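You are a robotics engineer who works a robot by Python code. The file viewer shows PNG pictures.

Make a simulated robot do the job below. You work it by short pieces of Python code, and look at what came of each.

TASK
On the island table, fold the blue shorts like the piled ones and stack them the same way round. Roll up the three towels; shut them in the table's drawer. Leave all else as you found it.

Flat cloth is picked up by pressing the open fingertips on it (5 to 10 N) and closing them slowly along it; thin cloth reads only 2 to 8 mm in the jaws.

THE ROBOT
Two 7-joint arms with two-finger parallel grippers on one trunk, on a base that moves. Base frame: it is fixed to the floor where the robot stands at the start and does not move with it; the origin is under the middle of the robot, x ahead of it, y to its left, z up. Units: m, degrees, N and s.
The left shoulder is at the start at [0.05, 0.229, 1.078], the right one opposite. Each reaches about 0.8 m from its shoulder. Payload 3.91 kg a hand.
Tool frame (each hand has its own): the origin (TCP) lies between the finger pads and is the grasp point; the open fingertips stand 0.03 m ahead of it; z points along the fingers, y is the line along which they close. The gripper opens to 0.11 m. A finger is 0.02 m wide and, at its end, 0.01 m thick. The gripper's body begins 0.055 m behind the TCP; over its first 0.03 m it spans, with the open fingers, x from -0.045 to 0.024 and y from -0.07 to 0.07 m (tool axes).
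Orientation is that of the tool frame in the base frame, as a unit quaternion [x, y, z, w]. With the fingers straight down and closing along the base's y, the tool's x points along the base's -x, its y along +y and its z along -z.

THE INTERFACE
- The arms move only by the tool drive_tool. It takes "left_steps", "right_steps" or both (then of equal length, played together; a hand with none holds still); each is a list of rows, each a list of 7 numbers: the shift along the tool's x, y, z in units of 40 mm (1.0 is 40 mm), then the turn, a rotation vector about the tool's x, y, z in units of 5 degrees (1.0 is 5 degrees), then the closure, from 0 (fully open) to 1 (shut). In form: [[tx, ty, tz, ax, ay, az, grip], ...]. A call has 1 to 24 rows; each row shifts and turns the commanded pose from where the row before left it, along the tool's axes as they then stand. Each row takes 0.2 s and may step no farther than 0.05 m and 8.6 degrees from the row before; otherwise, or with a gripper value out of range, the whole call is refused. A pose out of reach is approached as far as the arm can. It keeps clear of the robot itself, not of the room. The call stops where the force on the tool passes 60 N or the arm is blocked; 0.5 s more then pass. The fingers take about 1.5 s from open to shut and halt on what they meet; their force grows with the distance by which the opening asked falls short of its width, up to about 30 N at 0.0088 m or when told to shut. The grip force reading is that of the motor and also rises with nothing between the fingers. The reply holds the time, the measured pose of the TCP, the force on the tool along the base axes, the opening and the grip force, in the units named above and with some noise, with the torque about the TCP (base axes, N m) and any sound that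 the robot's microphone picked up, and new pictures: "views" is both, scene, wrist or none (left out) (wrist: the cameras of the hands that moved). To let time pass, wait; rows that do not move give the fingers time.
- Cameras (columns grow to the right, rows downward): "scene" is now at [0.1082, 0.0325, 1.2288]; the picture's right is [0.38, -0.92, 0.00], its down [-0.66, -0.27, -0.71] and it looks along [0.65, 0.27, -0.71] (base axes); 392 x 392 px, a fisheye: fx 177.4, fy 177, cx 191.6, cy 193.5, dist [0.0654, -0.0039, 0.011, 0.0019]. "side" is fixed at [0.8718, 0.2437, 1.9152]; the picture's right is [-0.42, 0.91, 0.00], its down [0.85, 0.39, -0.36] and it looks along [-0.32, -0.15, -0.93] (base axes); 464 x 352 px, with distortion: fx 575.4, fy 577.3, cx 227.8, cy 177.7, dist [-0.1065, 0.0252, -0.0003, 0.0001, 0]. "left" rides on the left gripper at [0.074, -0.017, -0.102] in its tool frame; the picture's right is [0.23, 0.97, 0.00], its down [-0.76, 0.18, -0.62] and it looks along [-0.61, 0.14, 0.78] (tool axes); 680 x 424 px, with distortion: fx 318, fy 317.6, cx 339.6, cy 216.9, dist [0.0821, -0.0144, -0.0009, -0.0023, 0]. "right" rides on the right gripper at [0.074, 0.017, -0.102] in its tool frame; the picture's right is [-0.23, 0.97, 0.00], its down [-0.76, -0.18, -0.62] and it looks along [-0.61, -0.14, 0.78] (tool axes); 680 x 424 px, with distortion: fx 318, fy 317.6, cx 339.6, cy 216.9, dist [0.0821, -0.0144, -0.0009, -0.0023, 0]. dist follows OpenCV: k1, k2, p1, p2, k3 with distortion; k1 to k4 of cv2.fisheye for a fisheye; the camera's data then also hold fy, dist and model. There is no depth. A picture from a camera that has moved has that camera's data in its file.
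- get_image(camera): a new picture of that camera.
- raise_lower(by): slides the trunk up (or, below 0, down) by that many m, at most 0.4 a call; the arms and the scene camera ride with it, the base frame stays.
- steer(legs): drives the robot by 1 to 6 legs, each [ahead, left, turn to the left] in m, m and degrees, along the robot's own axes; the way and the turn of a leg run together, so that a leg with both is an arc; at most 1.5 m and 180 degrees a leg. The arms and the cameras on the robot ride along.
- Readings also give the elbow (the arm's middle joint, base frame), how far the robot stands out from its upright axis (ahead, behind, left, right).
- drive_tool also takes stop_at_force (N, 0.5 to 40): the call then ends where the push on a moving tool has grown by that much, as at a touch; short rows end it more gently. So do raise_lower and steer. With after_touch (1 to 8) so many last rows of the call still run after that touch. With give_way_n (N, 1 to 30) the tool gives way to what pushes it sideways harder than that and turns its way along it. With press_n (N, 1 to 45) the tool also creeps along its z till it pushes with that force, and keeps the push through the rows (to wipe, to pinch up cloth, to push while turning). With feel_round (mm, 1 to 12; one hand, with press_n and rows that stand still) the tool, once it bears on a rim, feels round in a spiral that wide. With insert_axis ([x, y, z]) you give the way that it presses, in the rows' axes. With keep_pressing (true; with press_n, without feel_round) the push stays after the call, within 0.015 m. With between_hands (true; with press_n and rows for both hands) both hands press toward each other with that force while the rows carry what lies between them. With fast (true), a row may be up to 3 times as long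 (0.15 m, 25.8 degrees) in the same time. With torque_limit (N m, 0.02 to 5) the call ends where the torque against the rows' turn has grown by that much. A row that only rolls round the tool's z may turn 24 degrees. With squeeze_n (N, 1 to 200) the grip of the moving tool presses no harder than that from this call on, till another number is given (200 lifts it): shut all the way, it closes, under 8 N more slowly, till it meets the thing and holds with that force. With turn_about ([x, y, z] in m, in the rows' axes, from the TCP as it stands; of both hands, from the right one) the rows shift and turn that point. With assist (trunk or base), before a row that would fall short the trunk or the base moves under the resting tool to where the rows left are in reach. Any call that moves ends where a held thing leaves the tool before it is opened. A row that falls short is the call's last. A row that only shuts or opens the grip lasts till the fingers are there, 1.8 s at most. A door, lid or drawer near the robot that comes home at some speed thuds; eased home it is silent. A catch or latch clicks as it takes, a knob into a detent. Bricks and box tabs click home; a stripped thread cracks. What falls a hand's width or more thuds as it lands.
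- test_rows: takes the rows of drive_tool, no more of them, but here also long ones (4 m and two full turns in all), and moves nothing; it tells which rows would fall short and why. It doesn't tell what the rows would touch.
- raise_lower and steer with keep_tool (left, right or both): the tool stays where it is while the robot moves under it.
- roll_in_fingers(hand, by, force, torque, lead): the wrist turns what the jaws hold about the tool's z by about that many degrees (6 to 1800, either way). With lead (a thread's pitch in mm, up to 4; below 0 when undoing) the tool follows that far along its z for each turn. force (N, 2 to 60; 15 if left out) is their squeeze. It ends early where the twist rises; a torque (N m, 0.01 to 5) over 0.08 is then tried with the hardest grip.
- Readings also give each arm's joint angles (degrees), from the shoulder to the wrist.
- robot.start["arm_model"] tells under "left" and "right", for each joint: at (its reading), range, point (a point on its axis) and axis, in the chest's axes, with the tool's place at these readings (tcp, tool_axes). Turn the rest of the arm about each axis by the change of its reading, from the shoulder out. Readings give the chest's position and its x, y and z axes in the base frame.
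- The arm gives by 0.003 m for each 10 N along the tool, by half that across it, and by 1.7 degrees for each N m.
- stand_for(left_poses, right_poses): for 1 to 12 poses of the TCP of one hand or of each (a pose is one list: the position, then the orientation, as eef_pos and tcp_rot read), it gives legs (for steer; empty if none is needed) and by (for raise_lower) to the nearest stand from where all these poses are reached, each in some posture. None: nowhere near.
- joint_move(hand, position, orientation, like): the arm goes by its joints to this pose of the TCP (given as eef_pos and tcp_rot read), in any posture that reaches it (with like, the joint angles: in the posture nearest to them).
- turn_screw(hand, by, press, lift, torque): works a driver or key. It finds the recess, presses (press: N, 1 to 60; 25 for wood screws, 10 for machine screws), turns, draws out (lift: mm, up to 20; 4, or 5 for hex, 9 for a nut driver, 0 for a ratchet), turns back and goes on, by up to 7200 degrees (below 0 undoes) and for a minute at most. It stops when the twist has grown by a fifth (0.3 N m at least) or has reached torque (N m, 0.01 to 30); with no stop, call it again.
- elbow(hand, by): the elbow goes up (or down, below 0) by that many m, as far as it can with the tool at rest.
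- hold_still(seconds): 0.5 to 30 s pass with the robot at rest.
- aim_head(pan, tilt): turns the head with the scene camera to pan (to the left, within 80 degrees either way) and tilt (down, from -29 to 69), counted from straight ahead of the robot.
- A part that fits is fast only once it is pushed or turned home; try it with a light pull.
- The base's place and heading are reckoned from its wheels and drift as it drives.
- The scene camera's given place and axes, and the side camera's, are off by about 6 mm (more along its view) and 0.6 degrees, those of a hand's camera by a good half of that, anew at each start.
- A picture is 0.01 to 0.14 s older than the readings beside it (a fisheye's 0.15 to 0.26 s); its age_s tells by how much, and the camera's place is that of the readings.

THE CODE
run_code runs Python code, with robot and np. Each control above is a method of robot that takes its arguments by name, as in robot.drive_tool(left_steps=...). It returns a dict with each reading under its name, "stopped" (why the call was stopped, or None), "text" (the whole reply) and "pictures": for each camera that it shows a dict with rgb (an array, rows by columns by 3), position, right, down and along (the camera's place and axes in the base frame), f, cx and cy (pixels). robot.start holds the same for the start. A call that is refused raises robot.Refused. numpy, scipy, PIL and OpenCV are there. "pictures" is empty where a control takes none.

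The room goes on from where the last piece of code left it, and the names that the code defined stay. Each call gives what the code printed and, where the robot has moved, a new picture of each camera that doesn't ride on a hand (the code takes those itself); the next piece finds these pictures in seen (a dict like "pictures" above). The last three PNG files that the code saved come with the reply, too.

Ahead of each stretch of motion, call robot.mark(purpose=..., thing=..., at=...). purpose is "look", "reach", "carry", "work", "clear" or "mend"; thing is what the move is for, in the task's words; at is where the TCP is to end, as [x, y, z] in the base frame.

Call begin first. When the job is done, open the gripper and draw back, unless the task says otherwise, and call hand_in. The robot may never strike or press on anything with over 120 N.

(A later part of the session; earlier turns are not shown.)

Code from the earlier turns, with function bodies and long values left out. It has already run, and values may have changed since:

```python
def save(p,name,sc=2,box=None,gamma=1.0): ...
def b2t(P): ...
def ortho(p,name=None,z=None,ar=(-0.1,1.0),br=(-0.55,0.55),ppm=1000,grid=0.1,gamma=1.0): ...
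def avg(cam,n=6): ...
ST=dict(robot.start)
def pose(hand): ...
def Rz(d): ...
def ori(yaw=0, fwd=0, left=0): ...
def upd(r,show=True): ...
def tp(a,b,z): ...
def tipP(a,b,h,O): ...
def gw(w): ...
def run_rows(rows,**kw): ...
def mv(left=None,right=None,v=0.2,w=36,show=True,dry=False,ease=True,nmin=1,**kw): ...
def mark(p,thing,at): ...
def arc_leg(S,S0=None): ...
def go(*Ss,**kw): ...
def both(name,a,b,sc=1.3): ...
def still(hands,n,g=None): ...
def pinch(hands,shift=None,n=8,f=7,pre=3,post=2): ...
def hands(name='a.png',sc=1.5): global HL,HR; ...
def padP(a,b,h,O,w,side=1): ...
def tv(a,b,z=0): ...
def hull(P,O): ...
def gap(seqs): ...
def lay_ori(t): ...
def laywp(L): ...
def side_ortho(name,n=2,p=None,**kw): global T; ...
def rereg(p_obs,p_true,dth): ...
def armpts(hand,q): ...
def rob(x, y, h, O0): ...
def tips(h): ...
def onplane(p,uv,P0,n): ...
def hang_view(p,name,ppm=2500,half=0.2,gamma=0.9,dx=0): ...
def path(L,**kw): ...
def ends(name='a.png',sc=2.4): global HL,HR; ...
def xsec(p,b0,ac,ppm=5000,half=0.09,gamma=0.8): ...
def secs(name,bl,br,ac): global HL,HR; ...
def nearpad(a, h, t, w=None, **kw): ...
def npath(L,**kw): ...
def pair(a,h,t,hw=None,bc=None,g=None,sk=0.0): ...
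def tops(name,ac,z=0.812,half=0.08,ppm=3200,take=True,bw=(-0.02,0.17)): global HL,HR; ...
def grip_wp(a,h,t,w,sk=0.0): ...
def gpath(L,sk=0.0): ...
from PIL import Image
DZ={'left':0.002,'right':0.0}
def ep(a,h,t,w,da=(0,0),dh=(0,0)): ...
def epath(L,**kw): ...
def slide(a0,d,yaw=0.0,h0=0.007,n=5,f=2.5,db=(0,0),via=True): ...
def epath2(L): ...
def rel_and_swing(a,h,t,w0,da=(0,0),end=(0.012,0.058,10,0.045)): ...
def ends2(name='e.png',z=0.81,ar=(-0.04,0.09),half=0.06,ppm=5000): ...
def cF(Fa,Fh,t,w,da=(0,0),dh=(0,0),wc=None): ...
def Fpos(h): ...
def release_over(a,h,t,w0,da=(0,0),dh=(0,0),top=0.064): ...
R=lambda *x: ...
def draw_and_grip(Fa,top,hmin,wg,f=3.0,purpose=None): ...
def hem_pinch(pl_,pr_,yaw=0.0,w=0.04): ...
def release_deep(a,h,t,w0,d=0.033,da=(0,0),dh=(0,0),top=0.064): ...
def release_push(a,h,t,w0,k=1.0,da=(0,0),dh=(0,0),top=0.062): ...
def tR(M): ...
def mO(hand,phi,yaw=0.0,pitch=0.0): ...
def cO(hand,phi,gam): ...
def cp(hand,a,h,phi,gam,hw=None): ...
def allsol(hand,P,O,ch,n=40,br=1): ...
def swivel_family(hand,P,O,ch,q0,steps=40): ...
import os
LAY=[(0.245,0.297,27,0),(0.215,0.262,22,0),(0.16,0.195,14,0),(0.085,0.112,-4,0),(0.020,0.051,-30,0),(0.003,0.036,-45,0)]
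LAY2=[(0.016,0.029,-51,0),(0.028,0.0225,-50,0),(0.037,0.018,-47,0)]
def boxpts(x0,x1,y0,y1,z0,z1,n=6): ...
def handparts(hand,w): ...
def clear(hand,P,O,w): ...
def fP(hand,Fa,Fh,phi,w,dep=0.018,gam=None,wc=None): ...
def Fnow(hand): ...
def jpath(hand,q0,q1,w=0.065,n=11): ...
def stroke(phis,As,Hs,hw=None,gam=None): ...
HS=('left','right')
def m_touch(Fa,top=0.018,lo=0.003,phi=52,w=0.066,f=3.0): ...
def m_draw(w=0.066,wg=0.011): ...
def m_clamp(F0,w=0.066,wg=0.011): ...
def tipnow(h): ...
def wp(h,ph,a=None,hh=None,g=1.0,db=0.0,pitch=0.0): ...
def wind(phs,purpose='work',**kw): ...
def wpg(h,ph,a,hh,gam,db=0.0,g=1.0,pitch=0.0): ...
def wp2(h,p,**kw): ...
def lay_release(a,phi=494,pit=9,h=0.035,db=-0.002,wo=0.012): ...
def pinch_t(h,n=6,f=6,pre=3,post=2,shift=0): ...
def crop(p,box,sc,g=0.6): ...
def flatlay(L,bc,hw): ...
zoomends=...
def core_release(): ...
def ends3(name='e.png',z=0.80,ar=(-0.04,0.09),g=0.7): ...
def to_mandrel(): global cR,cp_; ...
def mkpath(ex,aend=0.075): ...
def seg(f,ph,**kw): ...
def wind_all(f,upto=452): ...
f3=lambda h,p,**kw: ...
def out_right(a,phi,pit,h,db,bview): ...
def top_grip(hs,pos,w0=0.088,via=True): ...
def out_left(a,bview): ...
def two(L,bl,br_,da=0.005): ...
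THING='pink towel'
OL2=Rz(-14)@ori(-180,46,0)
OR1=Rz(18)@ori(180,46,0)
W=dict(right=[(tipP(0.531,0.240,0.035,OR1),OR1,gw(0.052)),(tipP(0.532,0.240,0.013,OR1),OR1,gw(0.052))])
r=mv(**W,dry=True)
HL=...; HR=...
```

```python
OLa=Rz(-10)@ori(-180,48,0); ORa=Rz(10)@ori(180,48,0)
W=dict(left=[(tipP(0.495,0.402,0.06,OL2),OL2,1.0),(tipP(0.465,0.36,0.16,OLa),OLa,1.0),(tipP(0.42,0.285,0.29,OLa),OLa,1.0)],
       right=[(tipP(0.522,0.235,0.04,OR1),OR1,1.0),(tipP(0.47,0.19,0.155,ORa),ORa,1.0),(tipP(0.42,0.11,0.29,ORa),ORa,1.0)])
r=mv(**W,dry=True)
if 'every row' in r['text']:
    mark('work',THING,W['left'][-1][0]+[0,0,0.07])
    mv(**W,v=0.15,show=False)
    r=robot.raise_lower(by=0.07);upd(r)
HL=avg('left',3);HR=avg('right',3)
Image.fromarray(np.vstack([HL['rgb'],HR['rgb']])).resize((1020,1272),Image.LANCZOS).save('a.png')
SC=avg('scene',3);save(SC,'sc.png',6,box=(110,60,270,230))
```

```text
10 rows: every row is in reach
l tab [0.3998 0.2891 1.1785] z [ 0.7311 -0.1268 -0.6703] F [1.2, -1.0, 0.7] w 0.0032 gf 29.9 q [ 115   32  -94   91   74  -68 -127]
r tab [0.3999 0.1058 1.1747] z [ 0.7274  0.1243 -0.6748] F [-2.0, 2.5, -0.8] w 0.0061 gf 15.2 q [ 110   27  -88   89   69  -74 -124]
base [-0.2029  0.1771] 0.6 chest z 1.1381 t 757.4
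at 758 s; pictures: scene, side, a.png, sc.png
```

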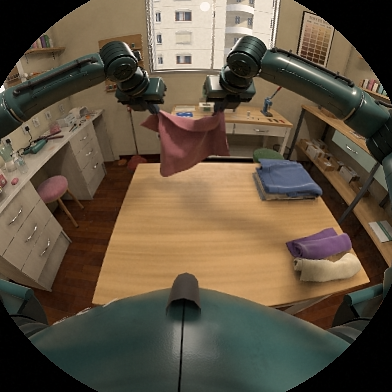

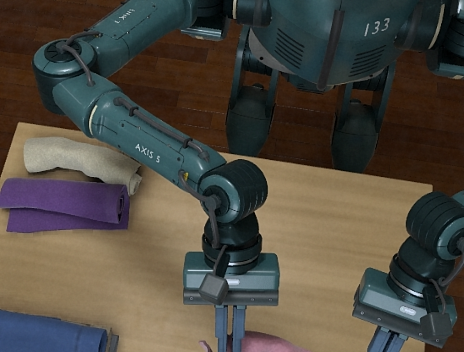

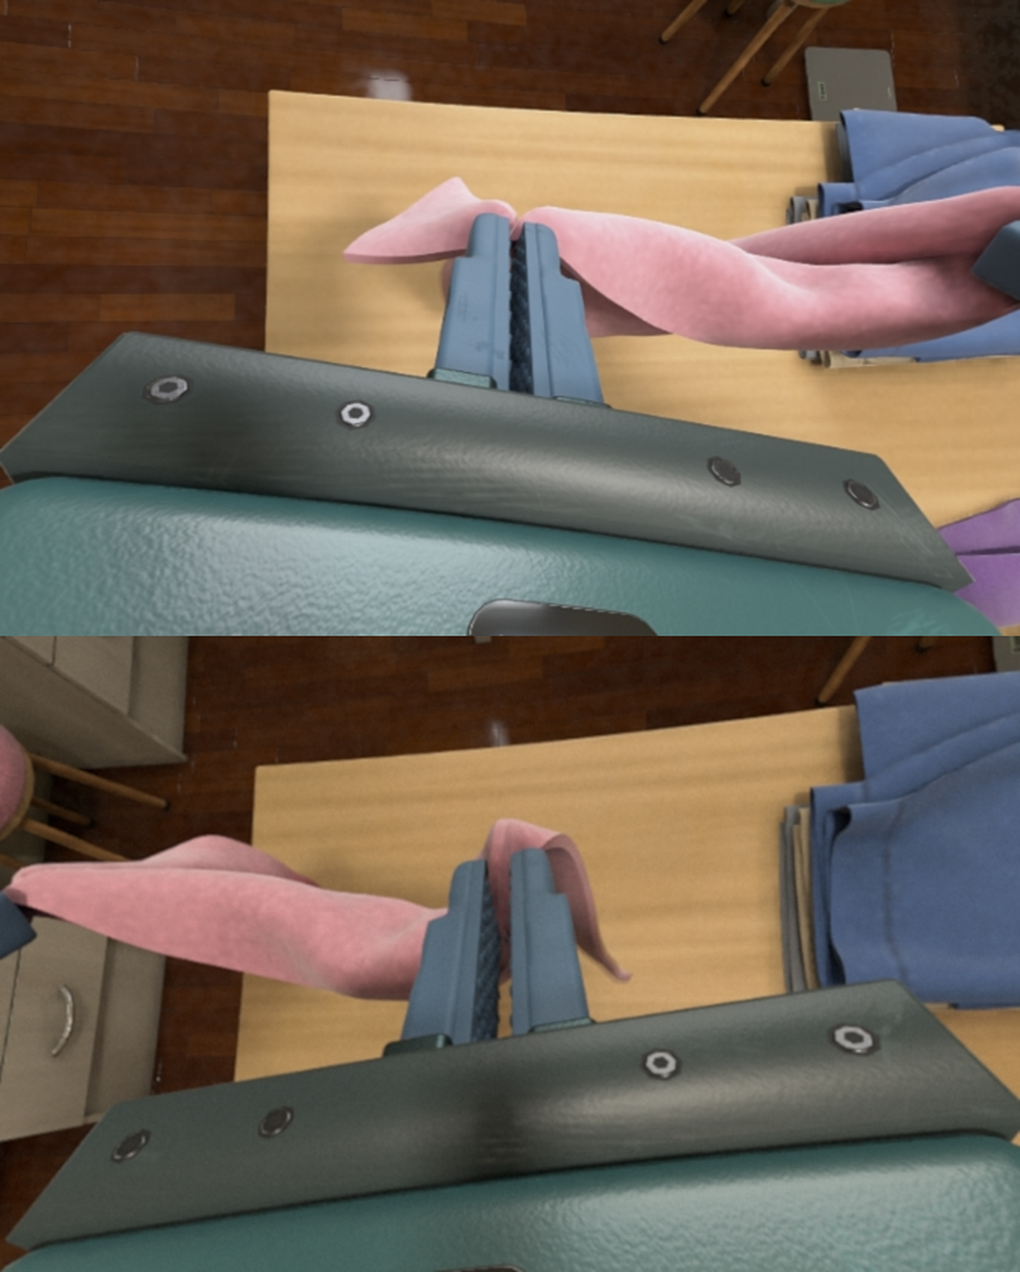

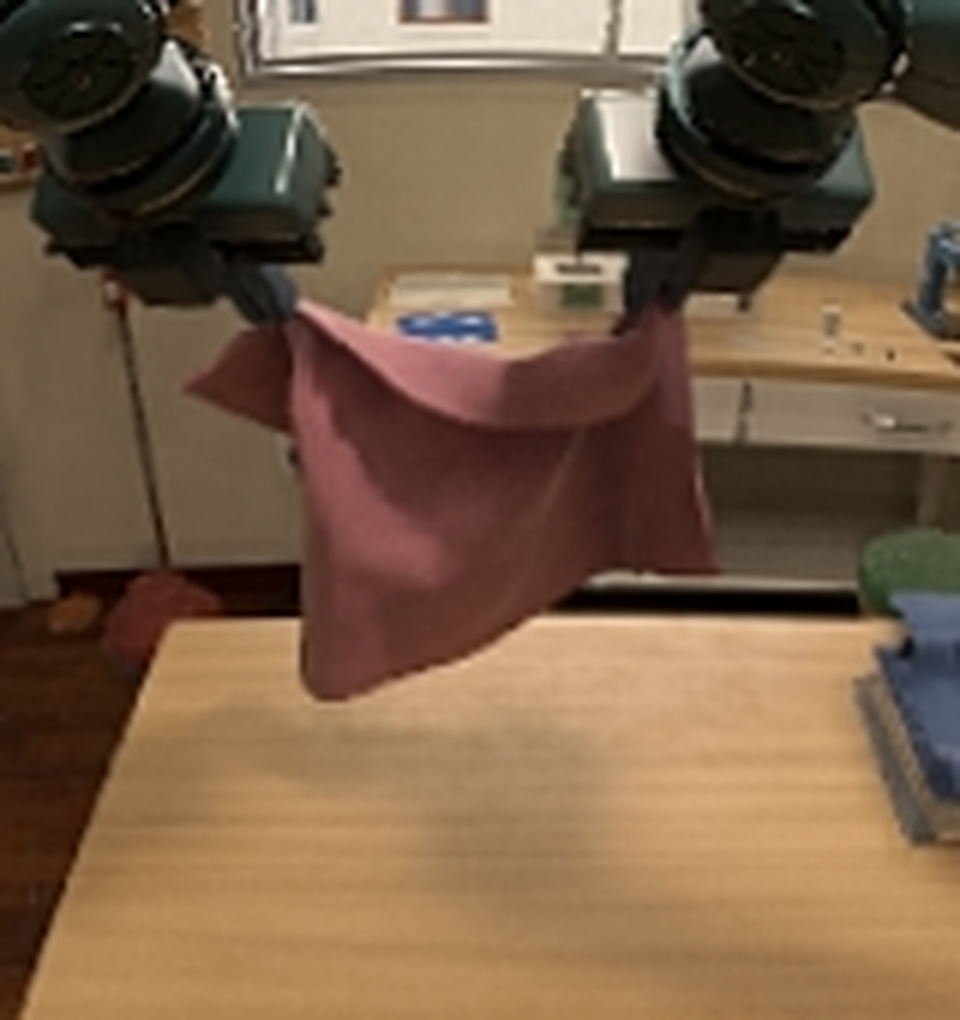

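```python
W=dict(left=[(tipP(0.425,0.262,0.345,OLa),OLa,1.0)],right=[(tipP(0.39,0.052,0.345,ORa),ORa,1.0)])
mark('work',THING,W['left'][-1][0])
mv(**W,v=0.07)
HL=avg('left',3);HR=avg('right',3)
Image.fromarray(np.vstack([HL['rgb'],HR['rgb']])).resize((1020,1272),Image.LANCZOS).save('a.png')
SC=avg('scene',3);save(SC,'sc.png',6,box=(130,60,290,230))
```

```text
l tab [0.4025 0.2653 1.1659] z [ 0.7305 -0.1344 -0.6695] F [1.0, -1.4, 0.7] w 0.0032 gf 29.9 q [ 114   29  -94   90   72  -67 -124]
r tab [0.3679 0.049  1.1657] z [ 0.7307  0.1288 -0.6705] F [-2.4, 2.8, -0.9] w 0.0061 gf 15.6 q [ 109   40  -86  102   69  -74 -123]
base [-0.2029  0.1771] 0.6 chest z 1.1381 t 759.9
  > left joints allow a turn about the tool's z of: [50.0, -350.0]
  > right joints allow a turn about the tool's z of: [340.0, -50.0]
  err left 1.1 mm 0.4 deg
  err right 1.1 mm 0.3 deg
at 761 s; pictures: scene, side, a.png, sc.png
```

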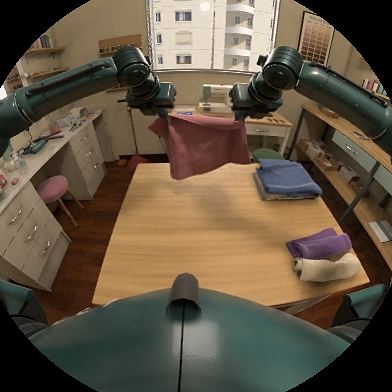

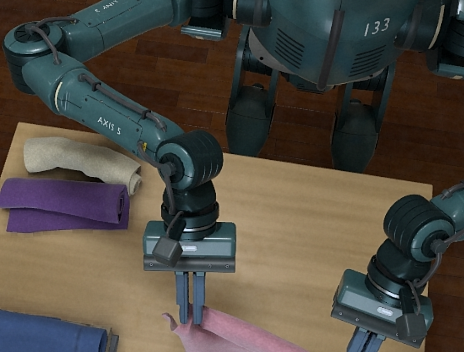

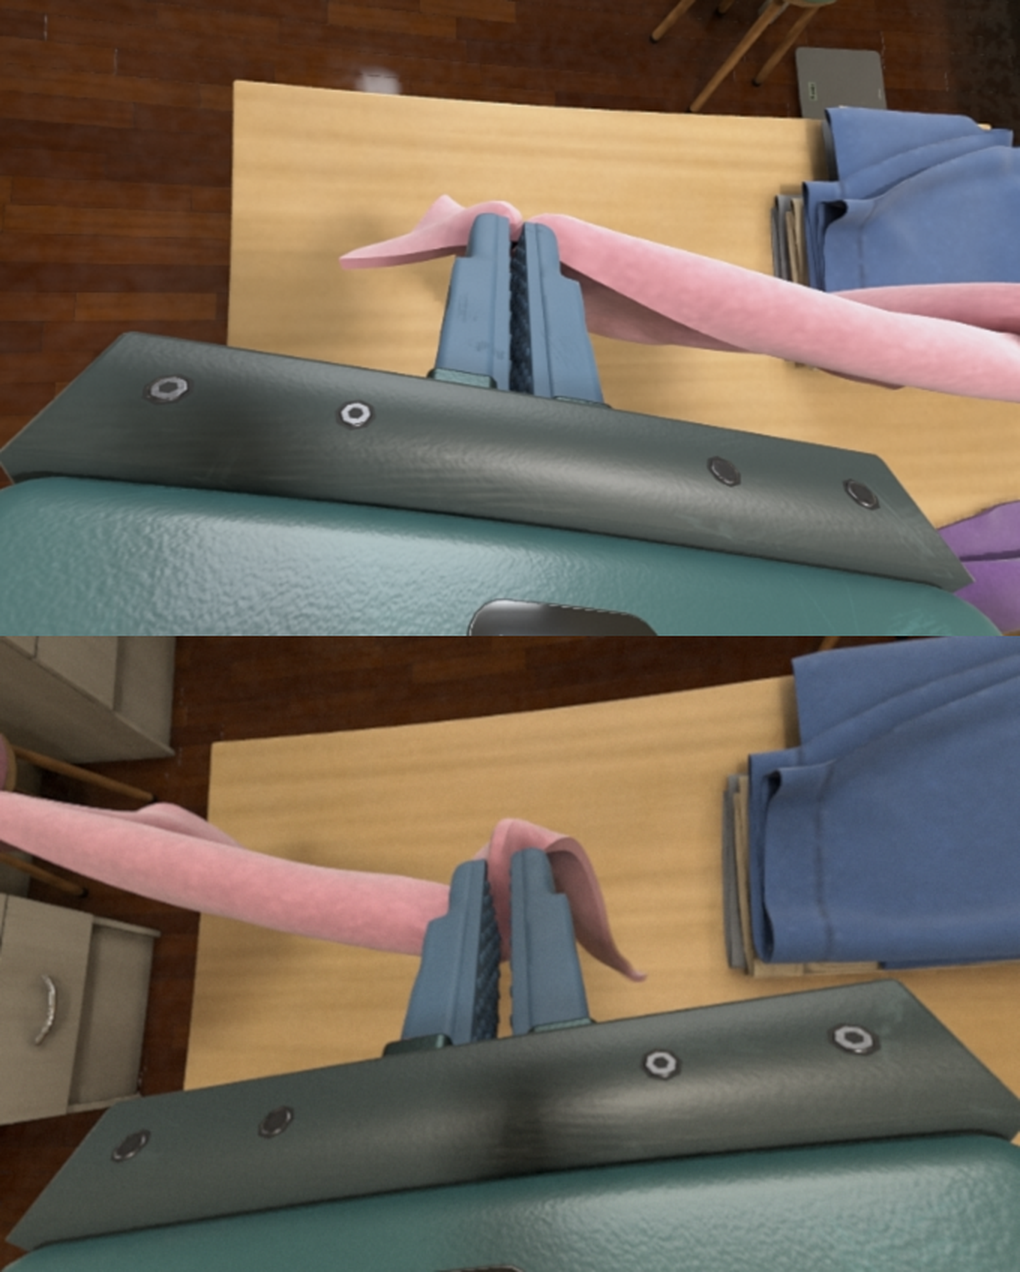

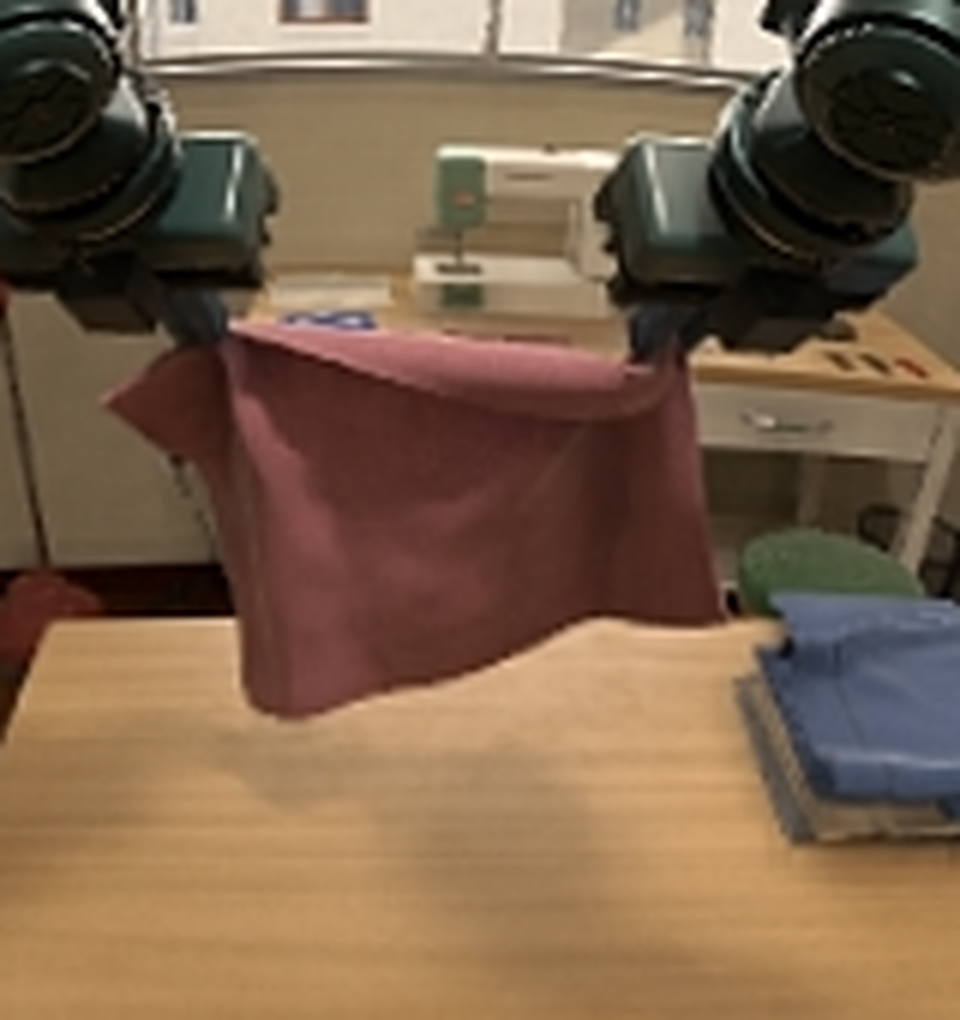

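```python
L=[(0.445,0.29,0.305,48),(0.415,0.29,0.255,46),(0.335,0.275,0.175,40),(0.245,0.255,0.088,30),(0.178,0.238,0.032,20),(0.135,0.225,0.021,15)]
W={'left':[],'right':[]}
for a,b,hh,t in L:
    O=Rz(-10)@ori(180,t,0); W['left'].append((tipP(a,b,hh+0.003,O),O,1.0))
    O=Rz(5)@ori(180,t,0); W['right'].append((tipP(a-0.04,b-0.21,hh,O),O,1.0))
r=mv(**W,dry=True)
if 'every row' in r['text']:
    mark('carry',THING,W['left'][-1][0])
    mv(**W,v=0.14)
    HL=avg('left',3);HR=avg('right',3)
    Image.fromarray(np.vstack([HL['rgb'],HR['rgb']])).resize((1020,1272),Image.LANCZOS).save('a.png')
    side_ortho('so.png',3,ar=(-0.04,0.44),br=(-0.16,0.40),ppm=2000,grid=0.02)
    SC=avg('scene',3);save(SC,'sc.png',6,box=(110,160,290,300))
```

```text
13 rows: right hand would fall short: row 13 (row 13: joint 4 at its end (1 is at the shoulder); short by 0.005 m and 0.0 degrees; the last pose is in reach with the trunk moved by 0.05 m; with assist the robot looks for a place from which the rows are in reach)
at 763 s; pictures: scene, side
```

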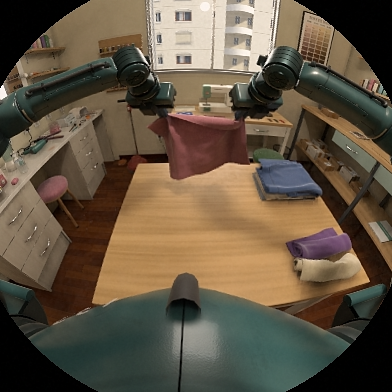

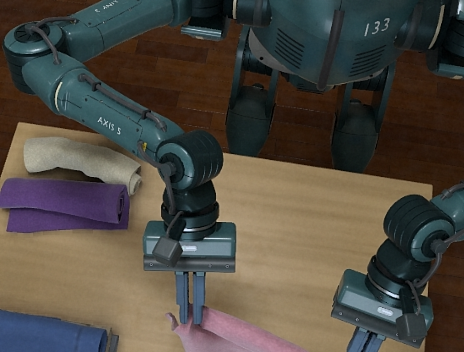

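```python
mark('carry',THING,tp(0.075,0.235,0.85))
go((-0.29,0.255,0))
L=[(0.37,0.315,0.305,48),(0.345,0.31,0.255,45),(0.27,0.29,0.175,36),(0.185,0.268,0.088,23),(0.12,0.25,0.032,12),(0.08,0.238,0.021,6)]
W={'left':[],'right':[]}
for a,b,hh,t in L:
    O=Rz(-10)@ori(180,t,0); W['left'].append((tipP(a,b,hh+0.003,O),O,1.0))
    O=Rz(0)@ori(180,t,0); W['right'].append((tipP(a-0.04,b-0.21,hh,O),O,1.0))
r=mv(**W,dry=True)
if 'every row' in r['text']:
    mv(**W,v=0.14)
    HL=avg('left',3);HR=avg('right',3)
    Image.fromarray(np.vstack([HL['rgb'],HR['rgb']])).resize((1020,1272),Image.LANCZOS).save('a.png')
    side_ortho('so.png',3,ar=(-0.04,0.44),br=(-0.16,0.40),ppm=2000,grid=0.02)
    SC=avg('scene',3);save(SC,'sc.png',6,box=(130,150,310,290))
```

```text
legs [[-0.087  0.078 -0.6  ]]
l tab [0.3143 0.3386 1.1662] z [ 0.7298 -0.1386 -0.6695] F [1.0, -1.6, 0.5] w 0.0032 gf 30.0 q [ 114   29  -94   90   72  -67 -124]
r tab [0.2779 0.1224 1.1662] z [ 0.7312  0.1219 -0.6711] F [-1.9, 3.2, -0.7] w 0.0061 gf 15.3 q [ 109   40  -86  102   69  -74 -123]
base [-0.2936  0.2571] 0.3 chest z 1.1382 t 764.3
13 rows: every row is in reach
l tab [0.0783 0.2384 0.8534] z [ 0.1009 -0.0164 -0.9948] F [0.4, -1.0, 0.7] w 0.0032 gf 29.8 q [  87   12 -105  106   77  -75  -93]
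r tab [0.0371 0.0279 0.8504] z [ 0.1096  0.0032 -0.994 ] F [-0.1, 1.3, -0.2] w 0.0061 gf 15.4 q [  82   64 -105  134   66  -75 -106]
base [-0.294   0.2574] 0.3 chest z 1.1387 t 769.1
  > left joints allow a turn about the tool's z of: [80.0, -290.0]
  > right joints allow a turn about the tool's z of: [280.0, -70.0]
  err left 1.5 mm 0.3 deg
  err right 0.5 mm 0.3 deg
at 769 s; pictures: scene, side, a.png, so.png, sc.png
```

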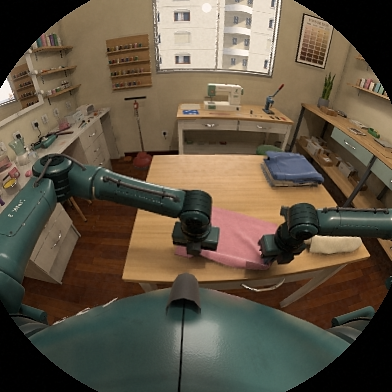

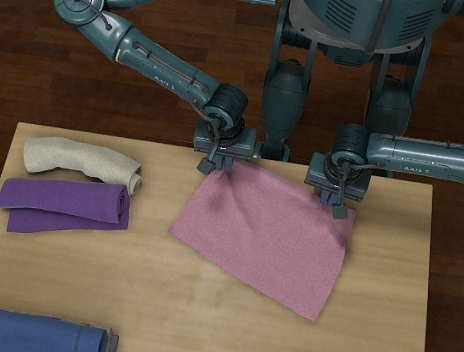

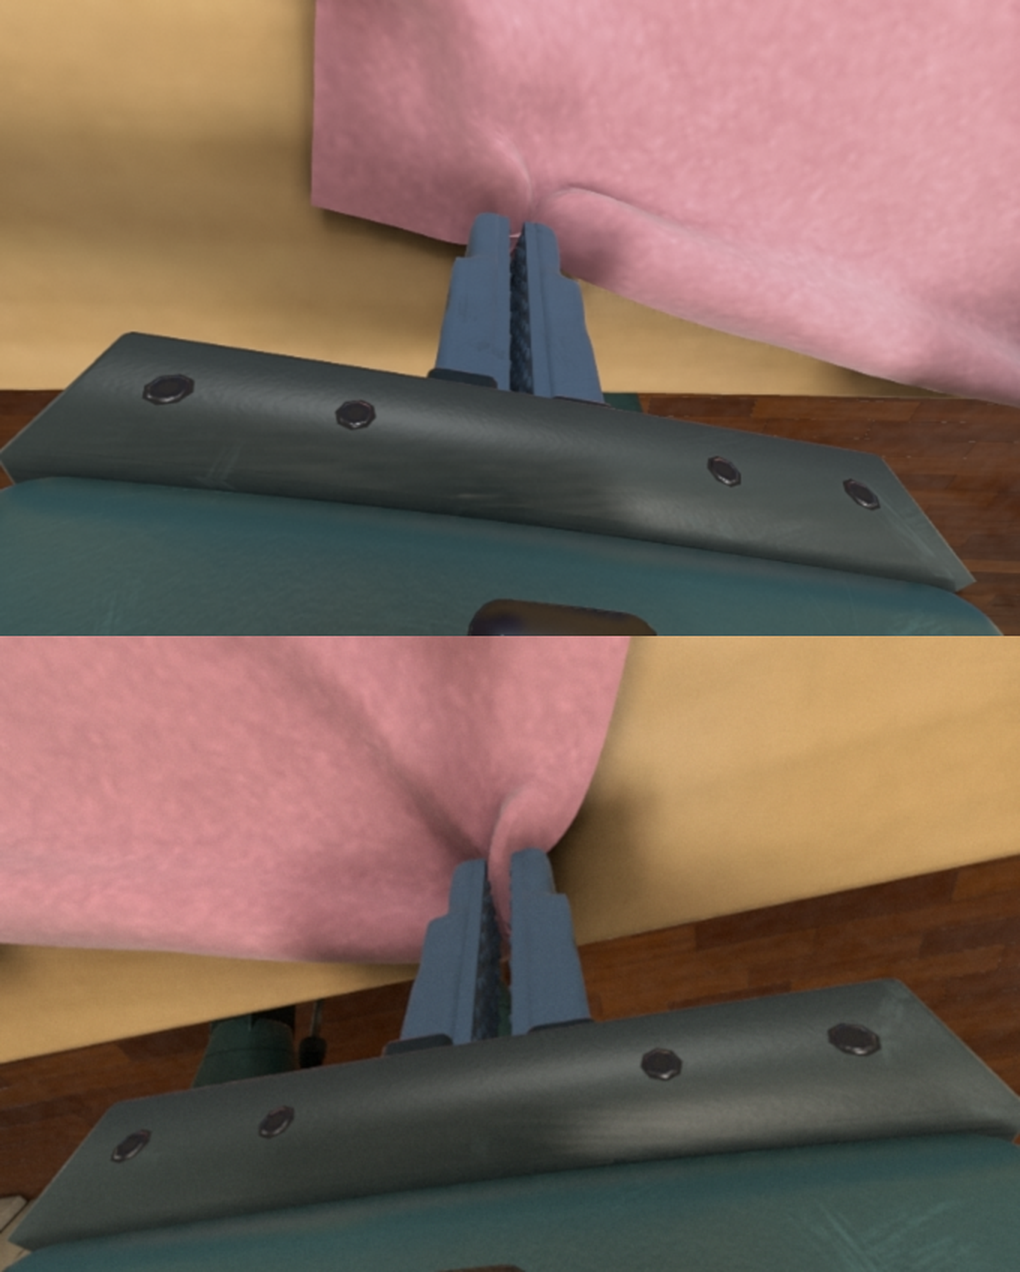

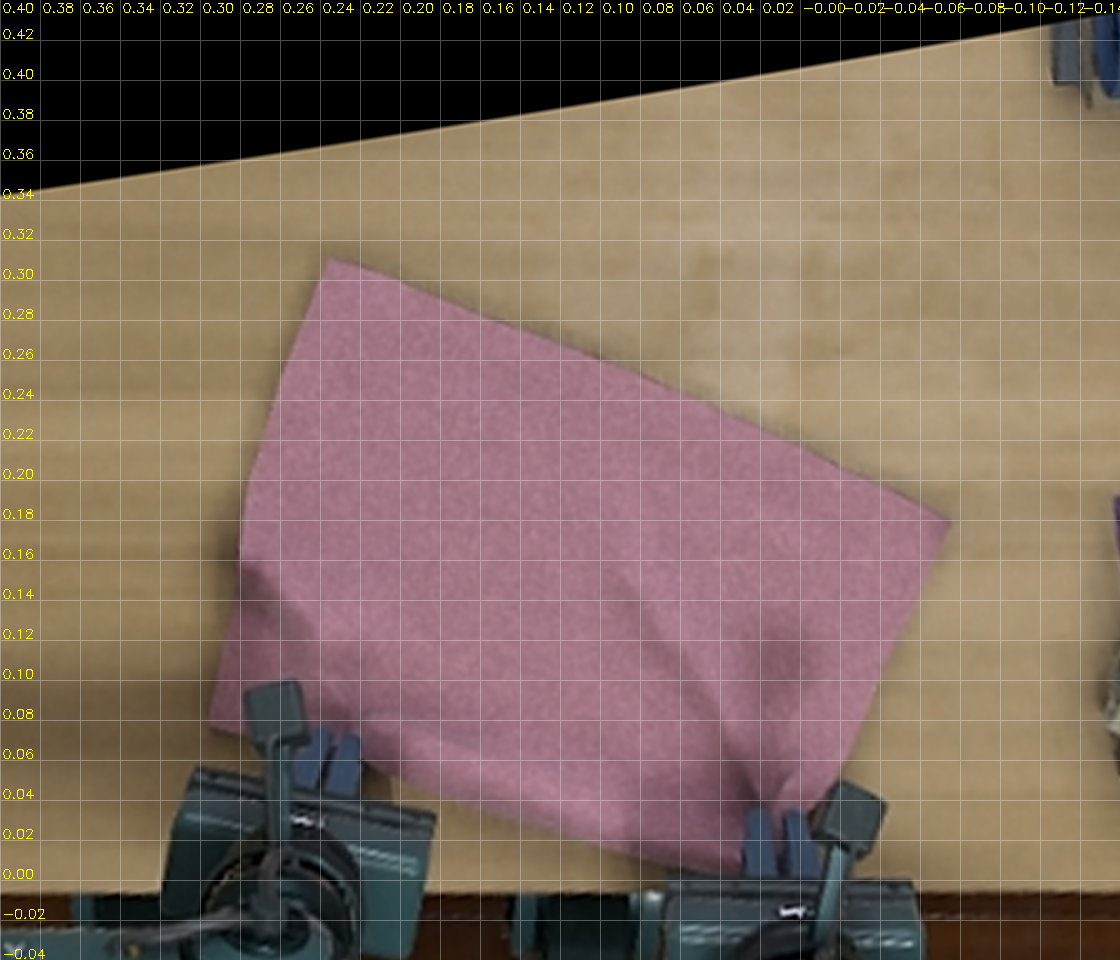

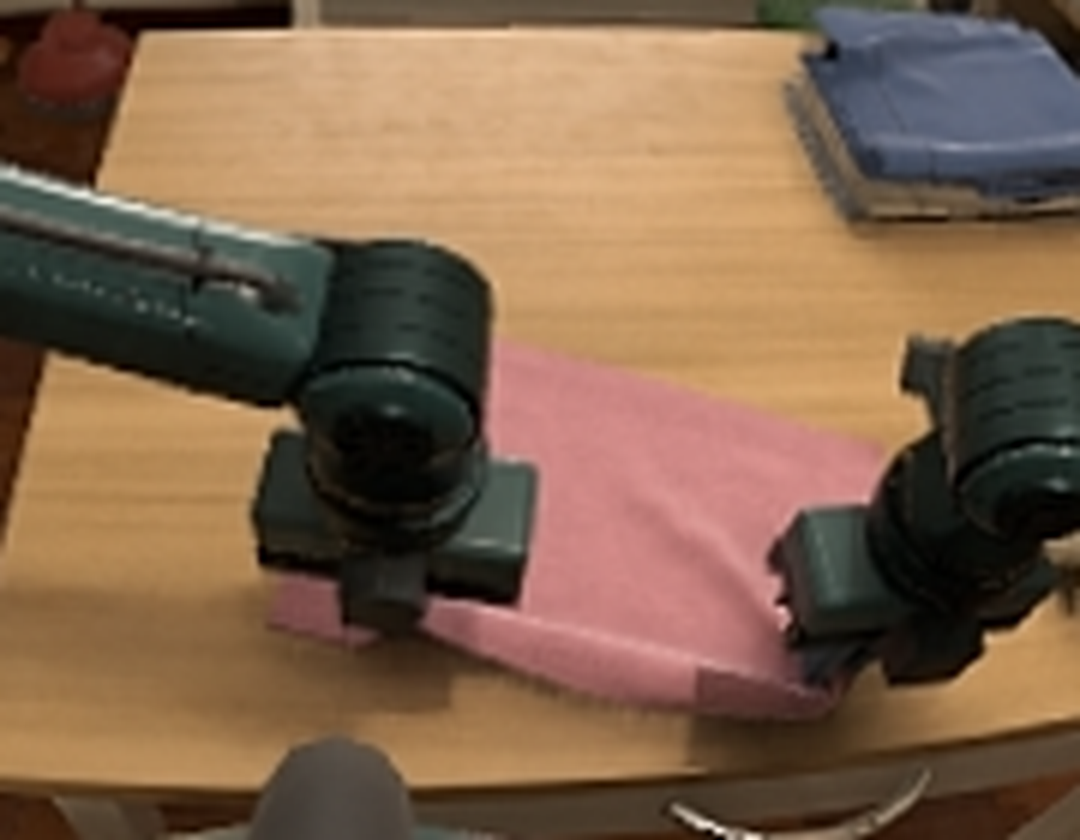

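```python
Ol,Or=pose('left')[1],pose('right')[1]
mv(left=[(tipP(0.06,0.247,0.016,Ol),Ol,1.0)],right=[(tipP(0.03,0.034,0.017,Or),Or,1.0)],v=0.05,show=False)
YW=68.
OLy=ori(-90+YW,0,0);ORy=ori(90+YW,0,0)
mark('reach',THING,tipP(0.07,0.26,0.01,OLy))
run_rows(still(HS,1,gw(0.03)))
Olm=ori(-110,3,0)
W=dict(left=[(tipP(0.06,0.247,0.05,Ol),Ol,gw(0.035)),(tipP(0.066,0.255,0.062,Olm),Olm,gw(0.04)),(tipP(0.075,0.262,0.05,OLy),OLy,gw(0.04))],
       right=[(tipP(0.03,0.034,0.055,Or),Or,gw(0.035)),(tipP(0.15,0.09,0.075,ORy),ORy,gw(0.04)),(tipP(0.265,0.195,0.05,ORy),ORy,gw(0.04))])
r=mv(**W,dry=True,w=42)
if 'every row' in r['text']:
    mv(**W,w=42,v=0.15)
    ims=[]
    for hd,ar,br in (('left',(0.0,0.16),(0.19,0.35)),('right',(0.20,0.36),(0.13,0.29))):
        p=avg(hd,3); ortho(p,'_t.png',z=0.803,ar=ar,br=br,ppm=4000,grid=0.01); ims.append(np.array(Image.open('_t.png').convert('RGB')))
    os.remove('_t.png'); n=min(len(i) for i in ims); Image.fromarray(np.hstack([i[:n] for i in ims])).save('e.png')
    side_ortho('so.png',3,ar=(-0.04,0.44),br=(-0.16,0.40),ppm=2000,grid=0.02)
    hands('a.png',1.2)
```

```text
22 rows: every row is in reach
l tab [0.0751 0.2621 0.8802] z [ 0.0007  0.0019 -1.    ] F [0.0, -0.5, 0.9] w 0.0381 gf 0.0 q [ 82  18 -94 108  80 -86  68]
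r tab [0.2646 0.1955 0.879 ] z [-0.0027 -0.0075 -1.    ] F [0.2, 0.0, -0.6] w 0.0381 gf 0.0 q [  85   13  -95   64   88  -83 -106]
base [-0.294   0.2574] 0.3 chest z 1.1391 t 776.2
  > left joints allow a turn about the tool's z of: [240.0, -110.0]
  > right joints allow a turn about the tool's z of: [280.0, -60.0]
  err left 0.3 mm 0.1 deg
  err right 1.2 mm 0.5 deg
at 776 s; pictures: scene, side, e.png, so.png, a.png
```

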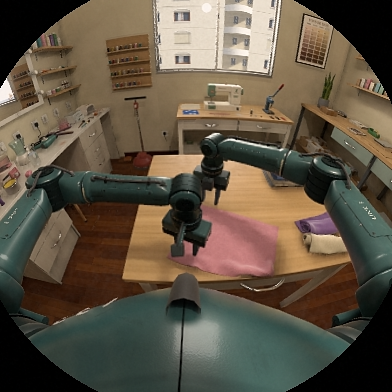

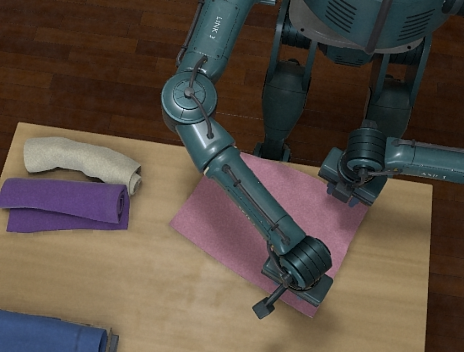

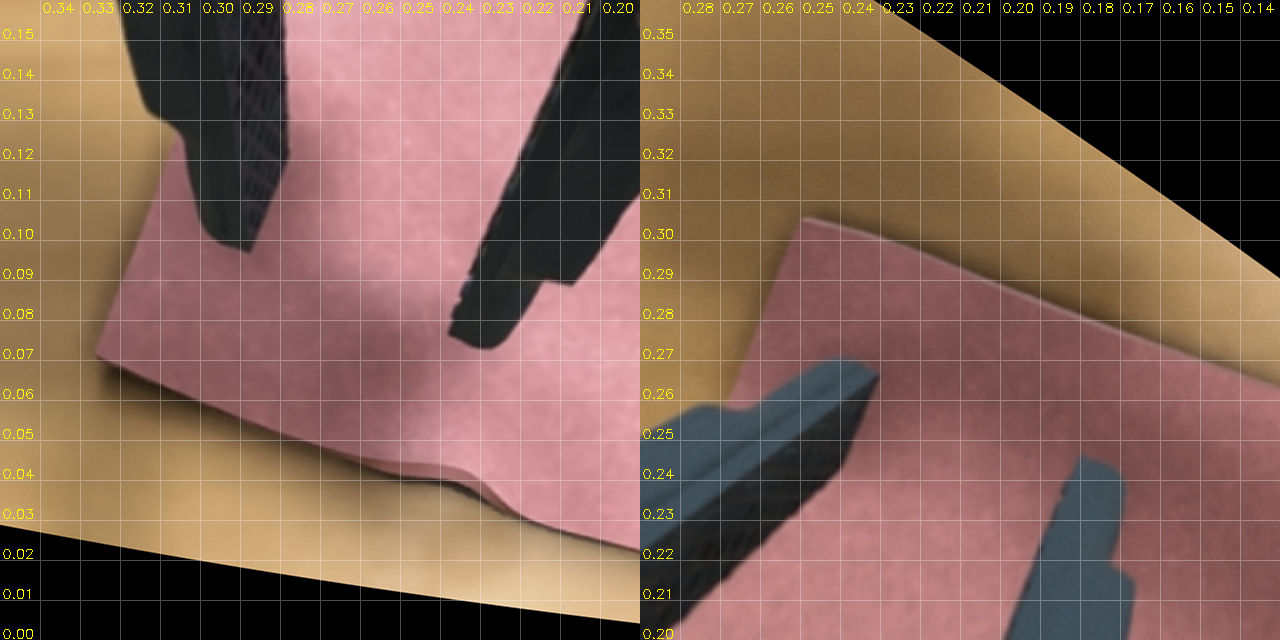

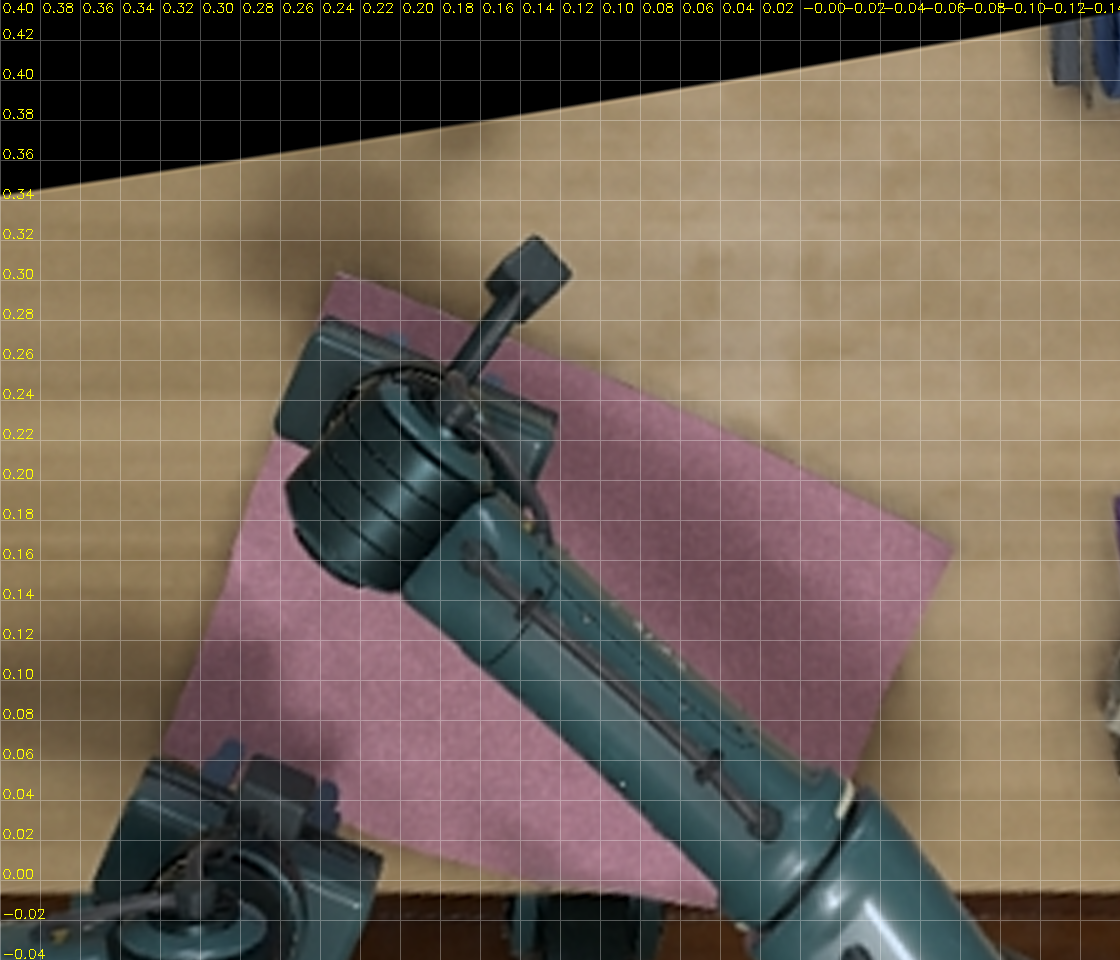

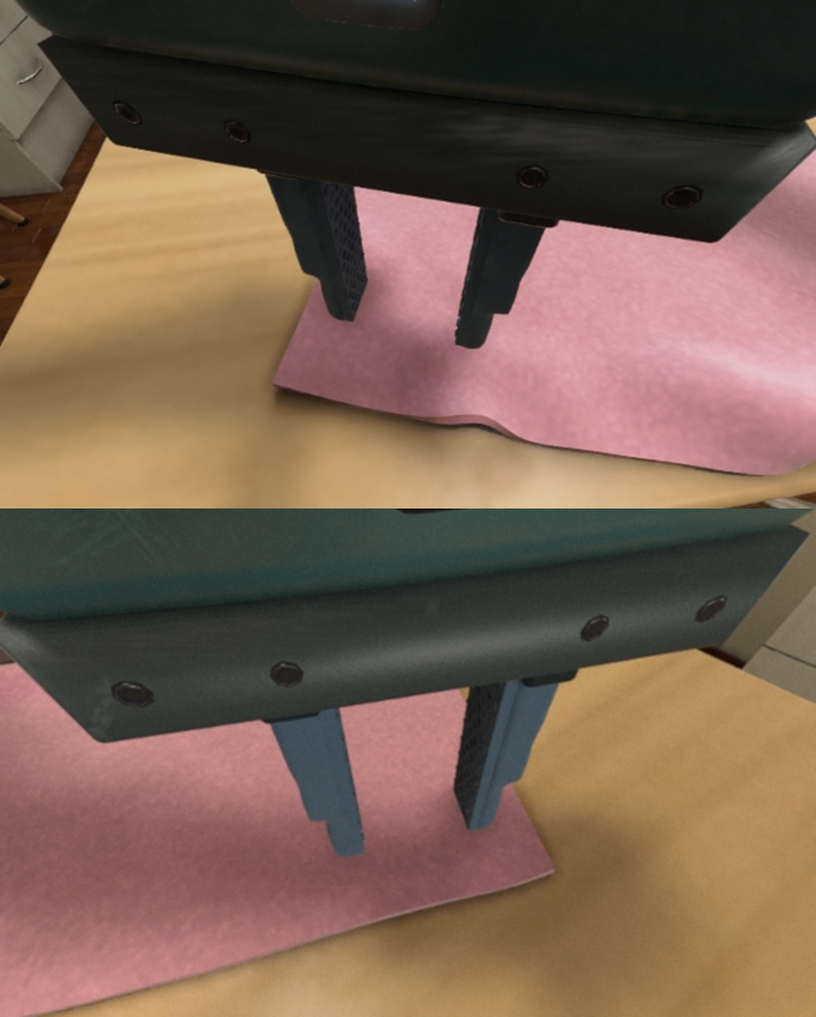

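```python
ok=hem_pinch((0.0787,0.2839),(0.271,0.2243),yaw=70)
print(ok)
if ok:
    pl_,pr_=b2t(pose('left')[0])[:2],b2t(pose('right')[0])[:2]
    c0=(pl_+pr_)/2; hw=0.1015
    W={'left':[],'right':[]}
    for ca,cb,hh,yw,t in ((c0[0],c0[1]-0.005,0.05,71,2),(c0[0]+0.02,c0[1]-0.02,0.16,60,5),(0.25,0.245,0.265,32,14),(0.315,0.257,0.31,8,25),(0.335,0.257,0.312,0,29)):
        for h,s in (('left',1),('right',-1)):
            O=Rz(yw)@ori(-90*s,t,0); y=np.radians(yw)
            W[h].append((tipP(ca-s*hw*np.sin(y)+0.0025*s,cb+s*hw*np.cos(y),hh+DZ[h],O),O,1.0))
    r=mv(**W,dry=True)
    if 'every row' in r['text']:
        mark('work',THING,W['left'][-1][0])
        mv(**W,v=0.15)
        go((-0.367,0.19,0))
    hands('a.png',1.2)
    save(avg('scene',2),'sc.png',4,box=(110,70,280,260))
```

```text
l tab [0.0793 0.2837 0.8352] z [ 0.0025 -0.0051 -1.    ] F [0.2, 0.1, 6.5] w 0.007 gf 4.9 q [ 78  22 -98 107  75 -81  67]
r tab [0.2712 0.2246 0.8314] z [ 0.0058  0.0107 -0.9999] F [-0.5, 0.7, 8.4] w 0.0058 gf 6.5 q [  80    6  -97   54   87  -77 -110]
base [-0.294   0.2574] 0.3 chest z 1.1381 t 786.4
  > left_mean force: [0.15, -0.02, 6.57]
  > right_mean force: [-0.1, 0.47, 6.57]
  > left joints allow a turn about the tool's z of: [240.0, -110.0]
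  > right joints allow a turn about the tool's z of: [280.0, -60.0]
True
15 rows: every row is in reach
l tab [0.3232 0.3579 1.1371] z [ 0.4836 -0.0001 -0.8753] F [0.6, -1.0, 0.7] w 0.0045 gf 30.0 q [106  21 -85  72  79 -87 -40]
r tab [0.3197 0.1577 1.1344] z [ 0.4802 -0.0053 -0.8772] F [-1.5, 1.5, -0.8] w 0.0054 gf 5.5 q [109  21 -90  73  82 -85 -38]
base [-0.294   0.2574] 0.3 chest z 1.1382 t 790.4
  > left joints allow a turn about the tool's z of: [130.0, -230.0]
  > right joints allow a turn about the tool's z of: [210.0, -130.0]
  err left 3.2 mm 0.2 deg
  err right 4.8 mm 0.6 deg
legs [[-0.073 -0.067 -0.3  ]]
l tab [0.2481 0.2853 1.1372] z [ 0.4858  0.0028 -0.874 ] F [1.1, -0.6, 0.4] w 0.0045 gf 30.4 q [106  21 -85  72  79 -87 -39]
r tab [0.2444 0.0848 1.1337] z [ 0.4785 -0.0069 -0.878 ] F [-1.3, 1.8, -0.7] w 0.0054 gf 5.4 q [109  21 -90  73  82 -85 -38]
base [-0.3683  0.1863] -0.1 chest z 1.1382 t 792.1
at 793 s; pictures: scene, side, a.png, sc.png
```

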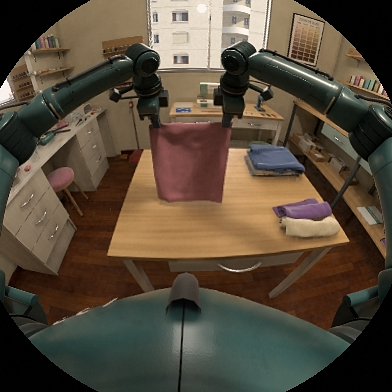

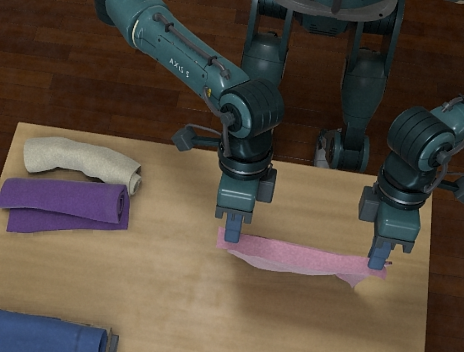

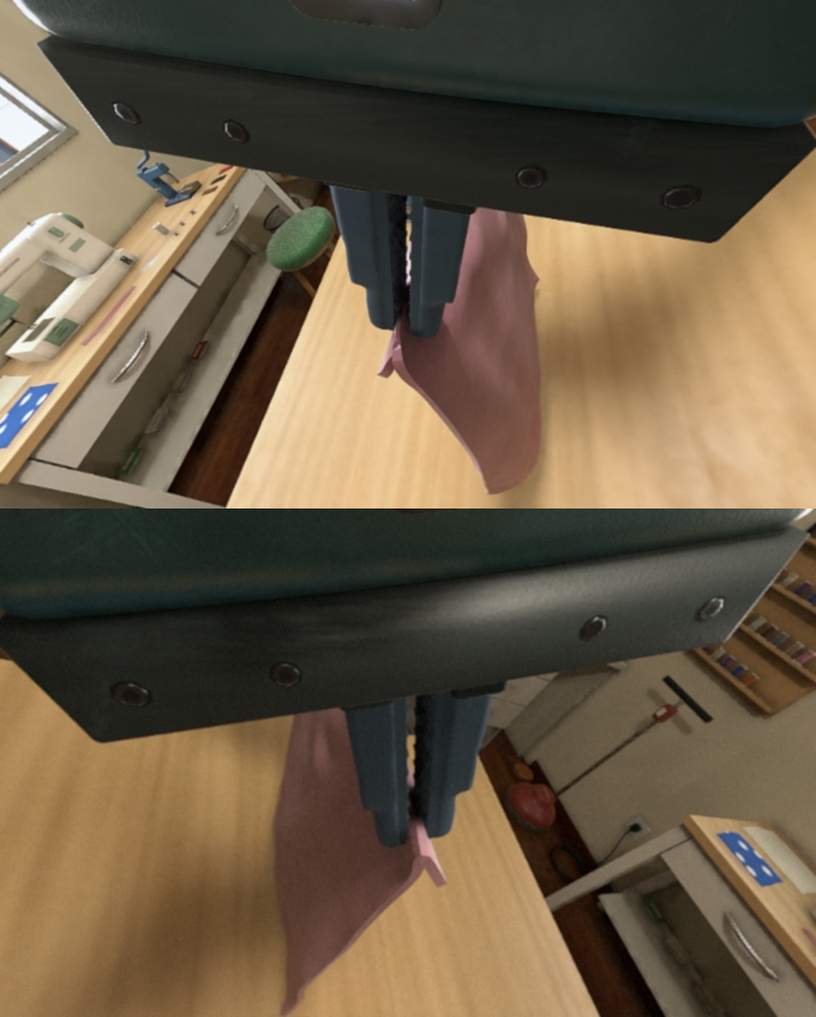

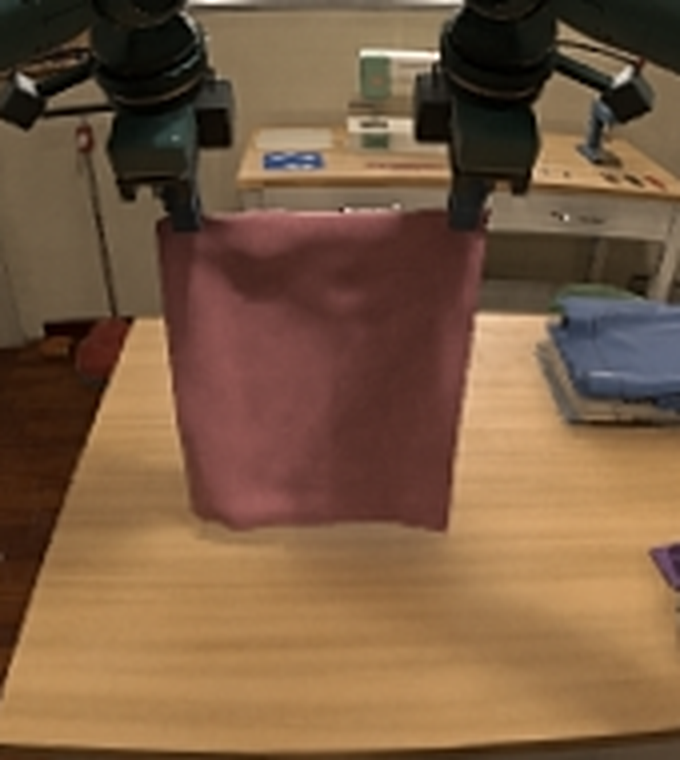

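```python
zoomends('z0.png',1.0)
BC=0.1855;HWt=0.1012
AE={'left':-0.008,'right':-0.013}
pp=epath2(LAY+LAY2)
r=mv(**pp,dry=True)
if 'every row' in r['text']:
    mark('work',THING,pp['left'][-1][0])
    mv(**epath2(LAY),v=0.14,show=False)
    mv(**epath2(LAY2),v=0.05)
    HL=avg('left',3);HR=avg('right',3)
    zoomends('z.png',0.9)
    side_ortho('so.png',3,ar=(-0.08,0.32),br=(-0.04,0.40),ppm=2000,grid=0.02)
```

```text
15 rows: every row is in reach
l tab [0.0505 0.2869 0.8408] z [-0.7326  0.0054 -0.6806] F [-0.5, -1.7, 1.1] w 0.0042 gf 29.9 q [  76   16  -98   60  117 -107  -44]
r tab [0.0462 0.0843 0.8389] z [-0.7323 -0.0023 -0.681 ] F [1.7, -1.3, 0.9] w 0.0051 gf 5.1 q [  75   16  -98   61  117 -106  -43]
base [-0.3686  0.1861] -0.1 chest z 1.1372 t 801.3
  > left joints allow a turn about the tool's z of: [130.0, -230.0]
  > right joints allow a turn about the tool's z of: [230.0, -130.0]
  err left 0.6 mm 0.3 deg
  err right 0.5 mm 0.2 deg
at 801 s; pictures: scene, side, z0.png, z.png, so.png
```

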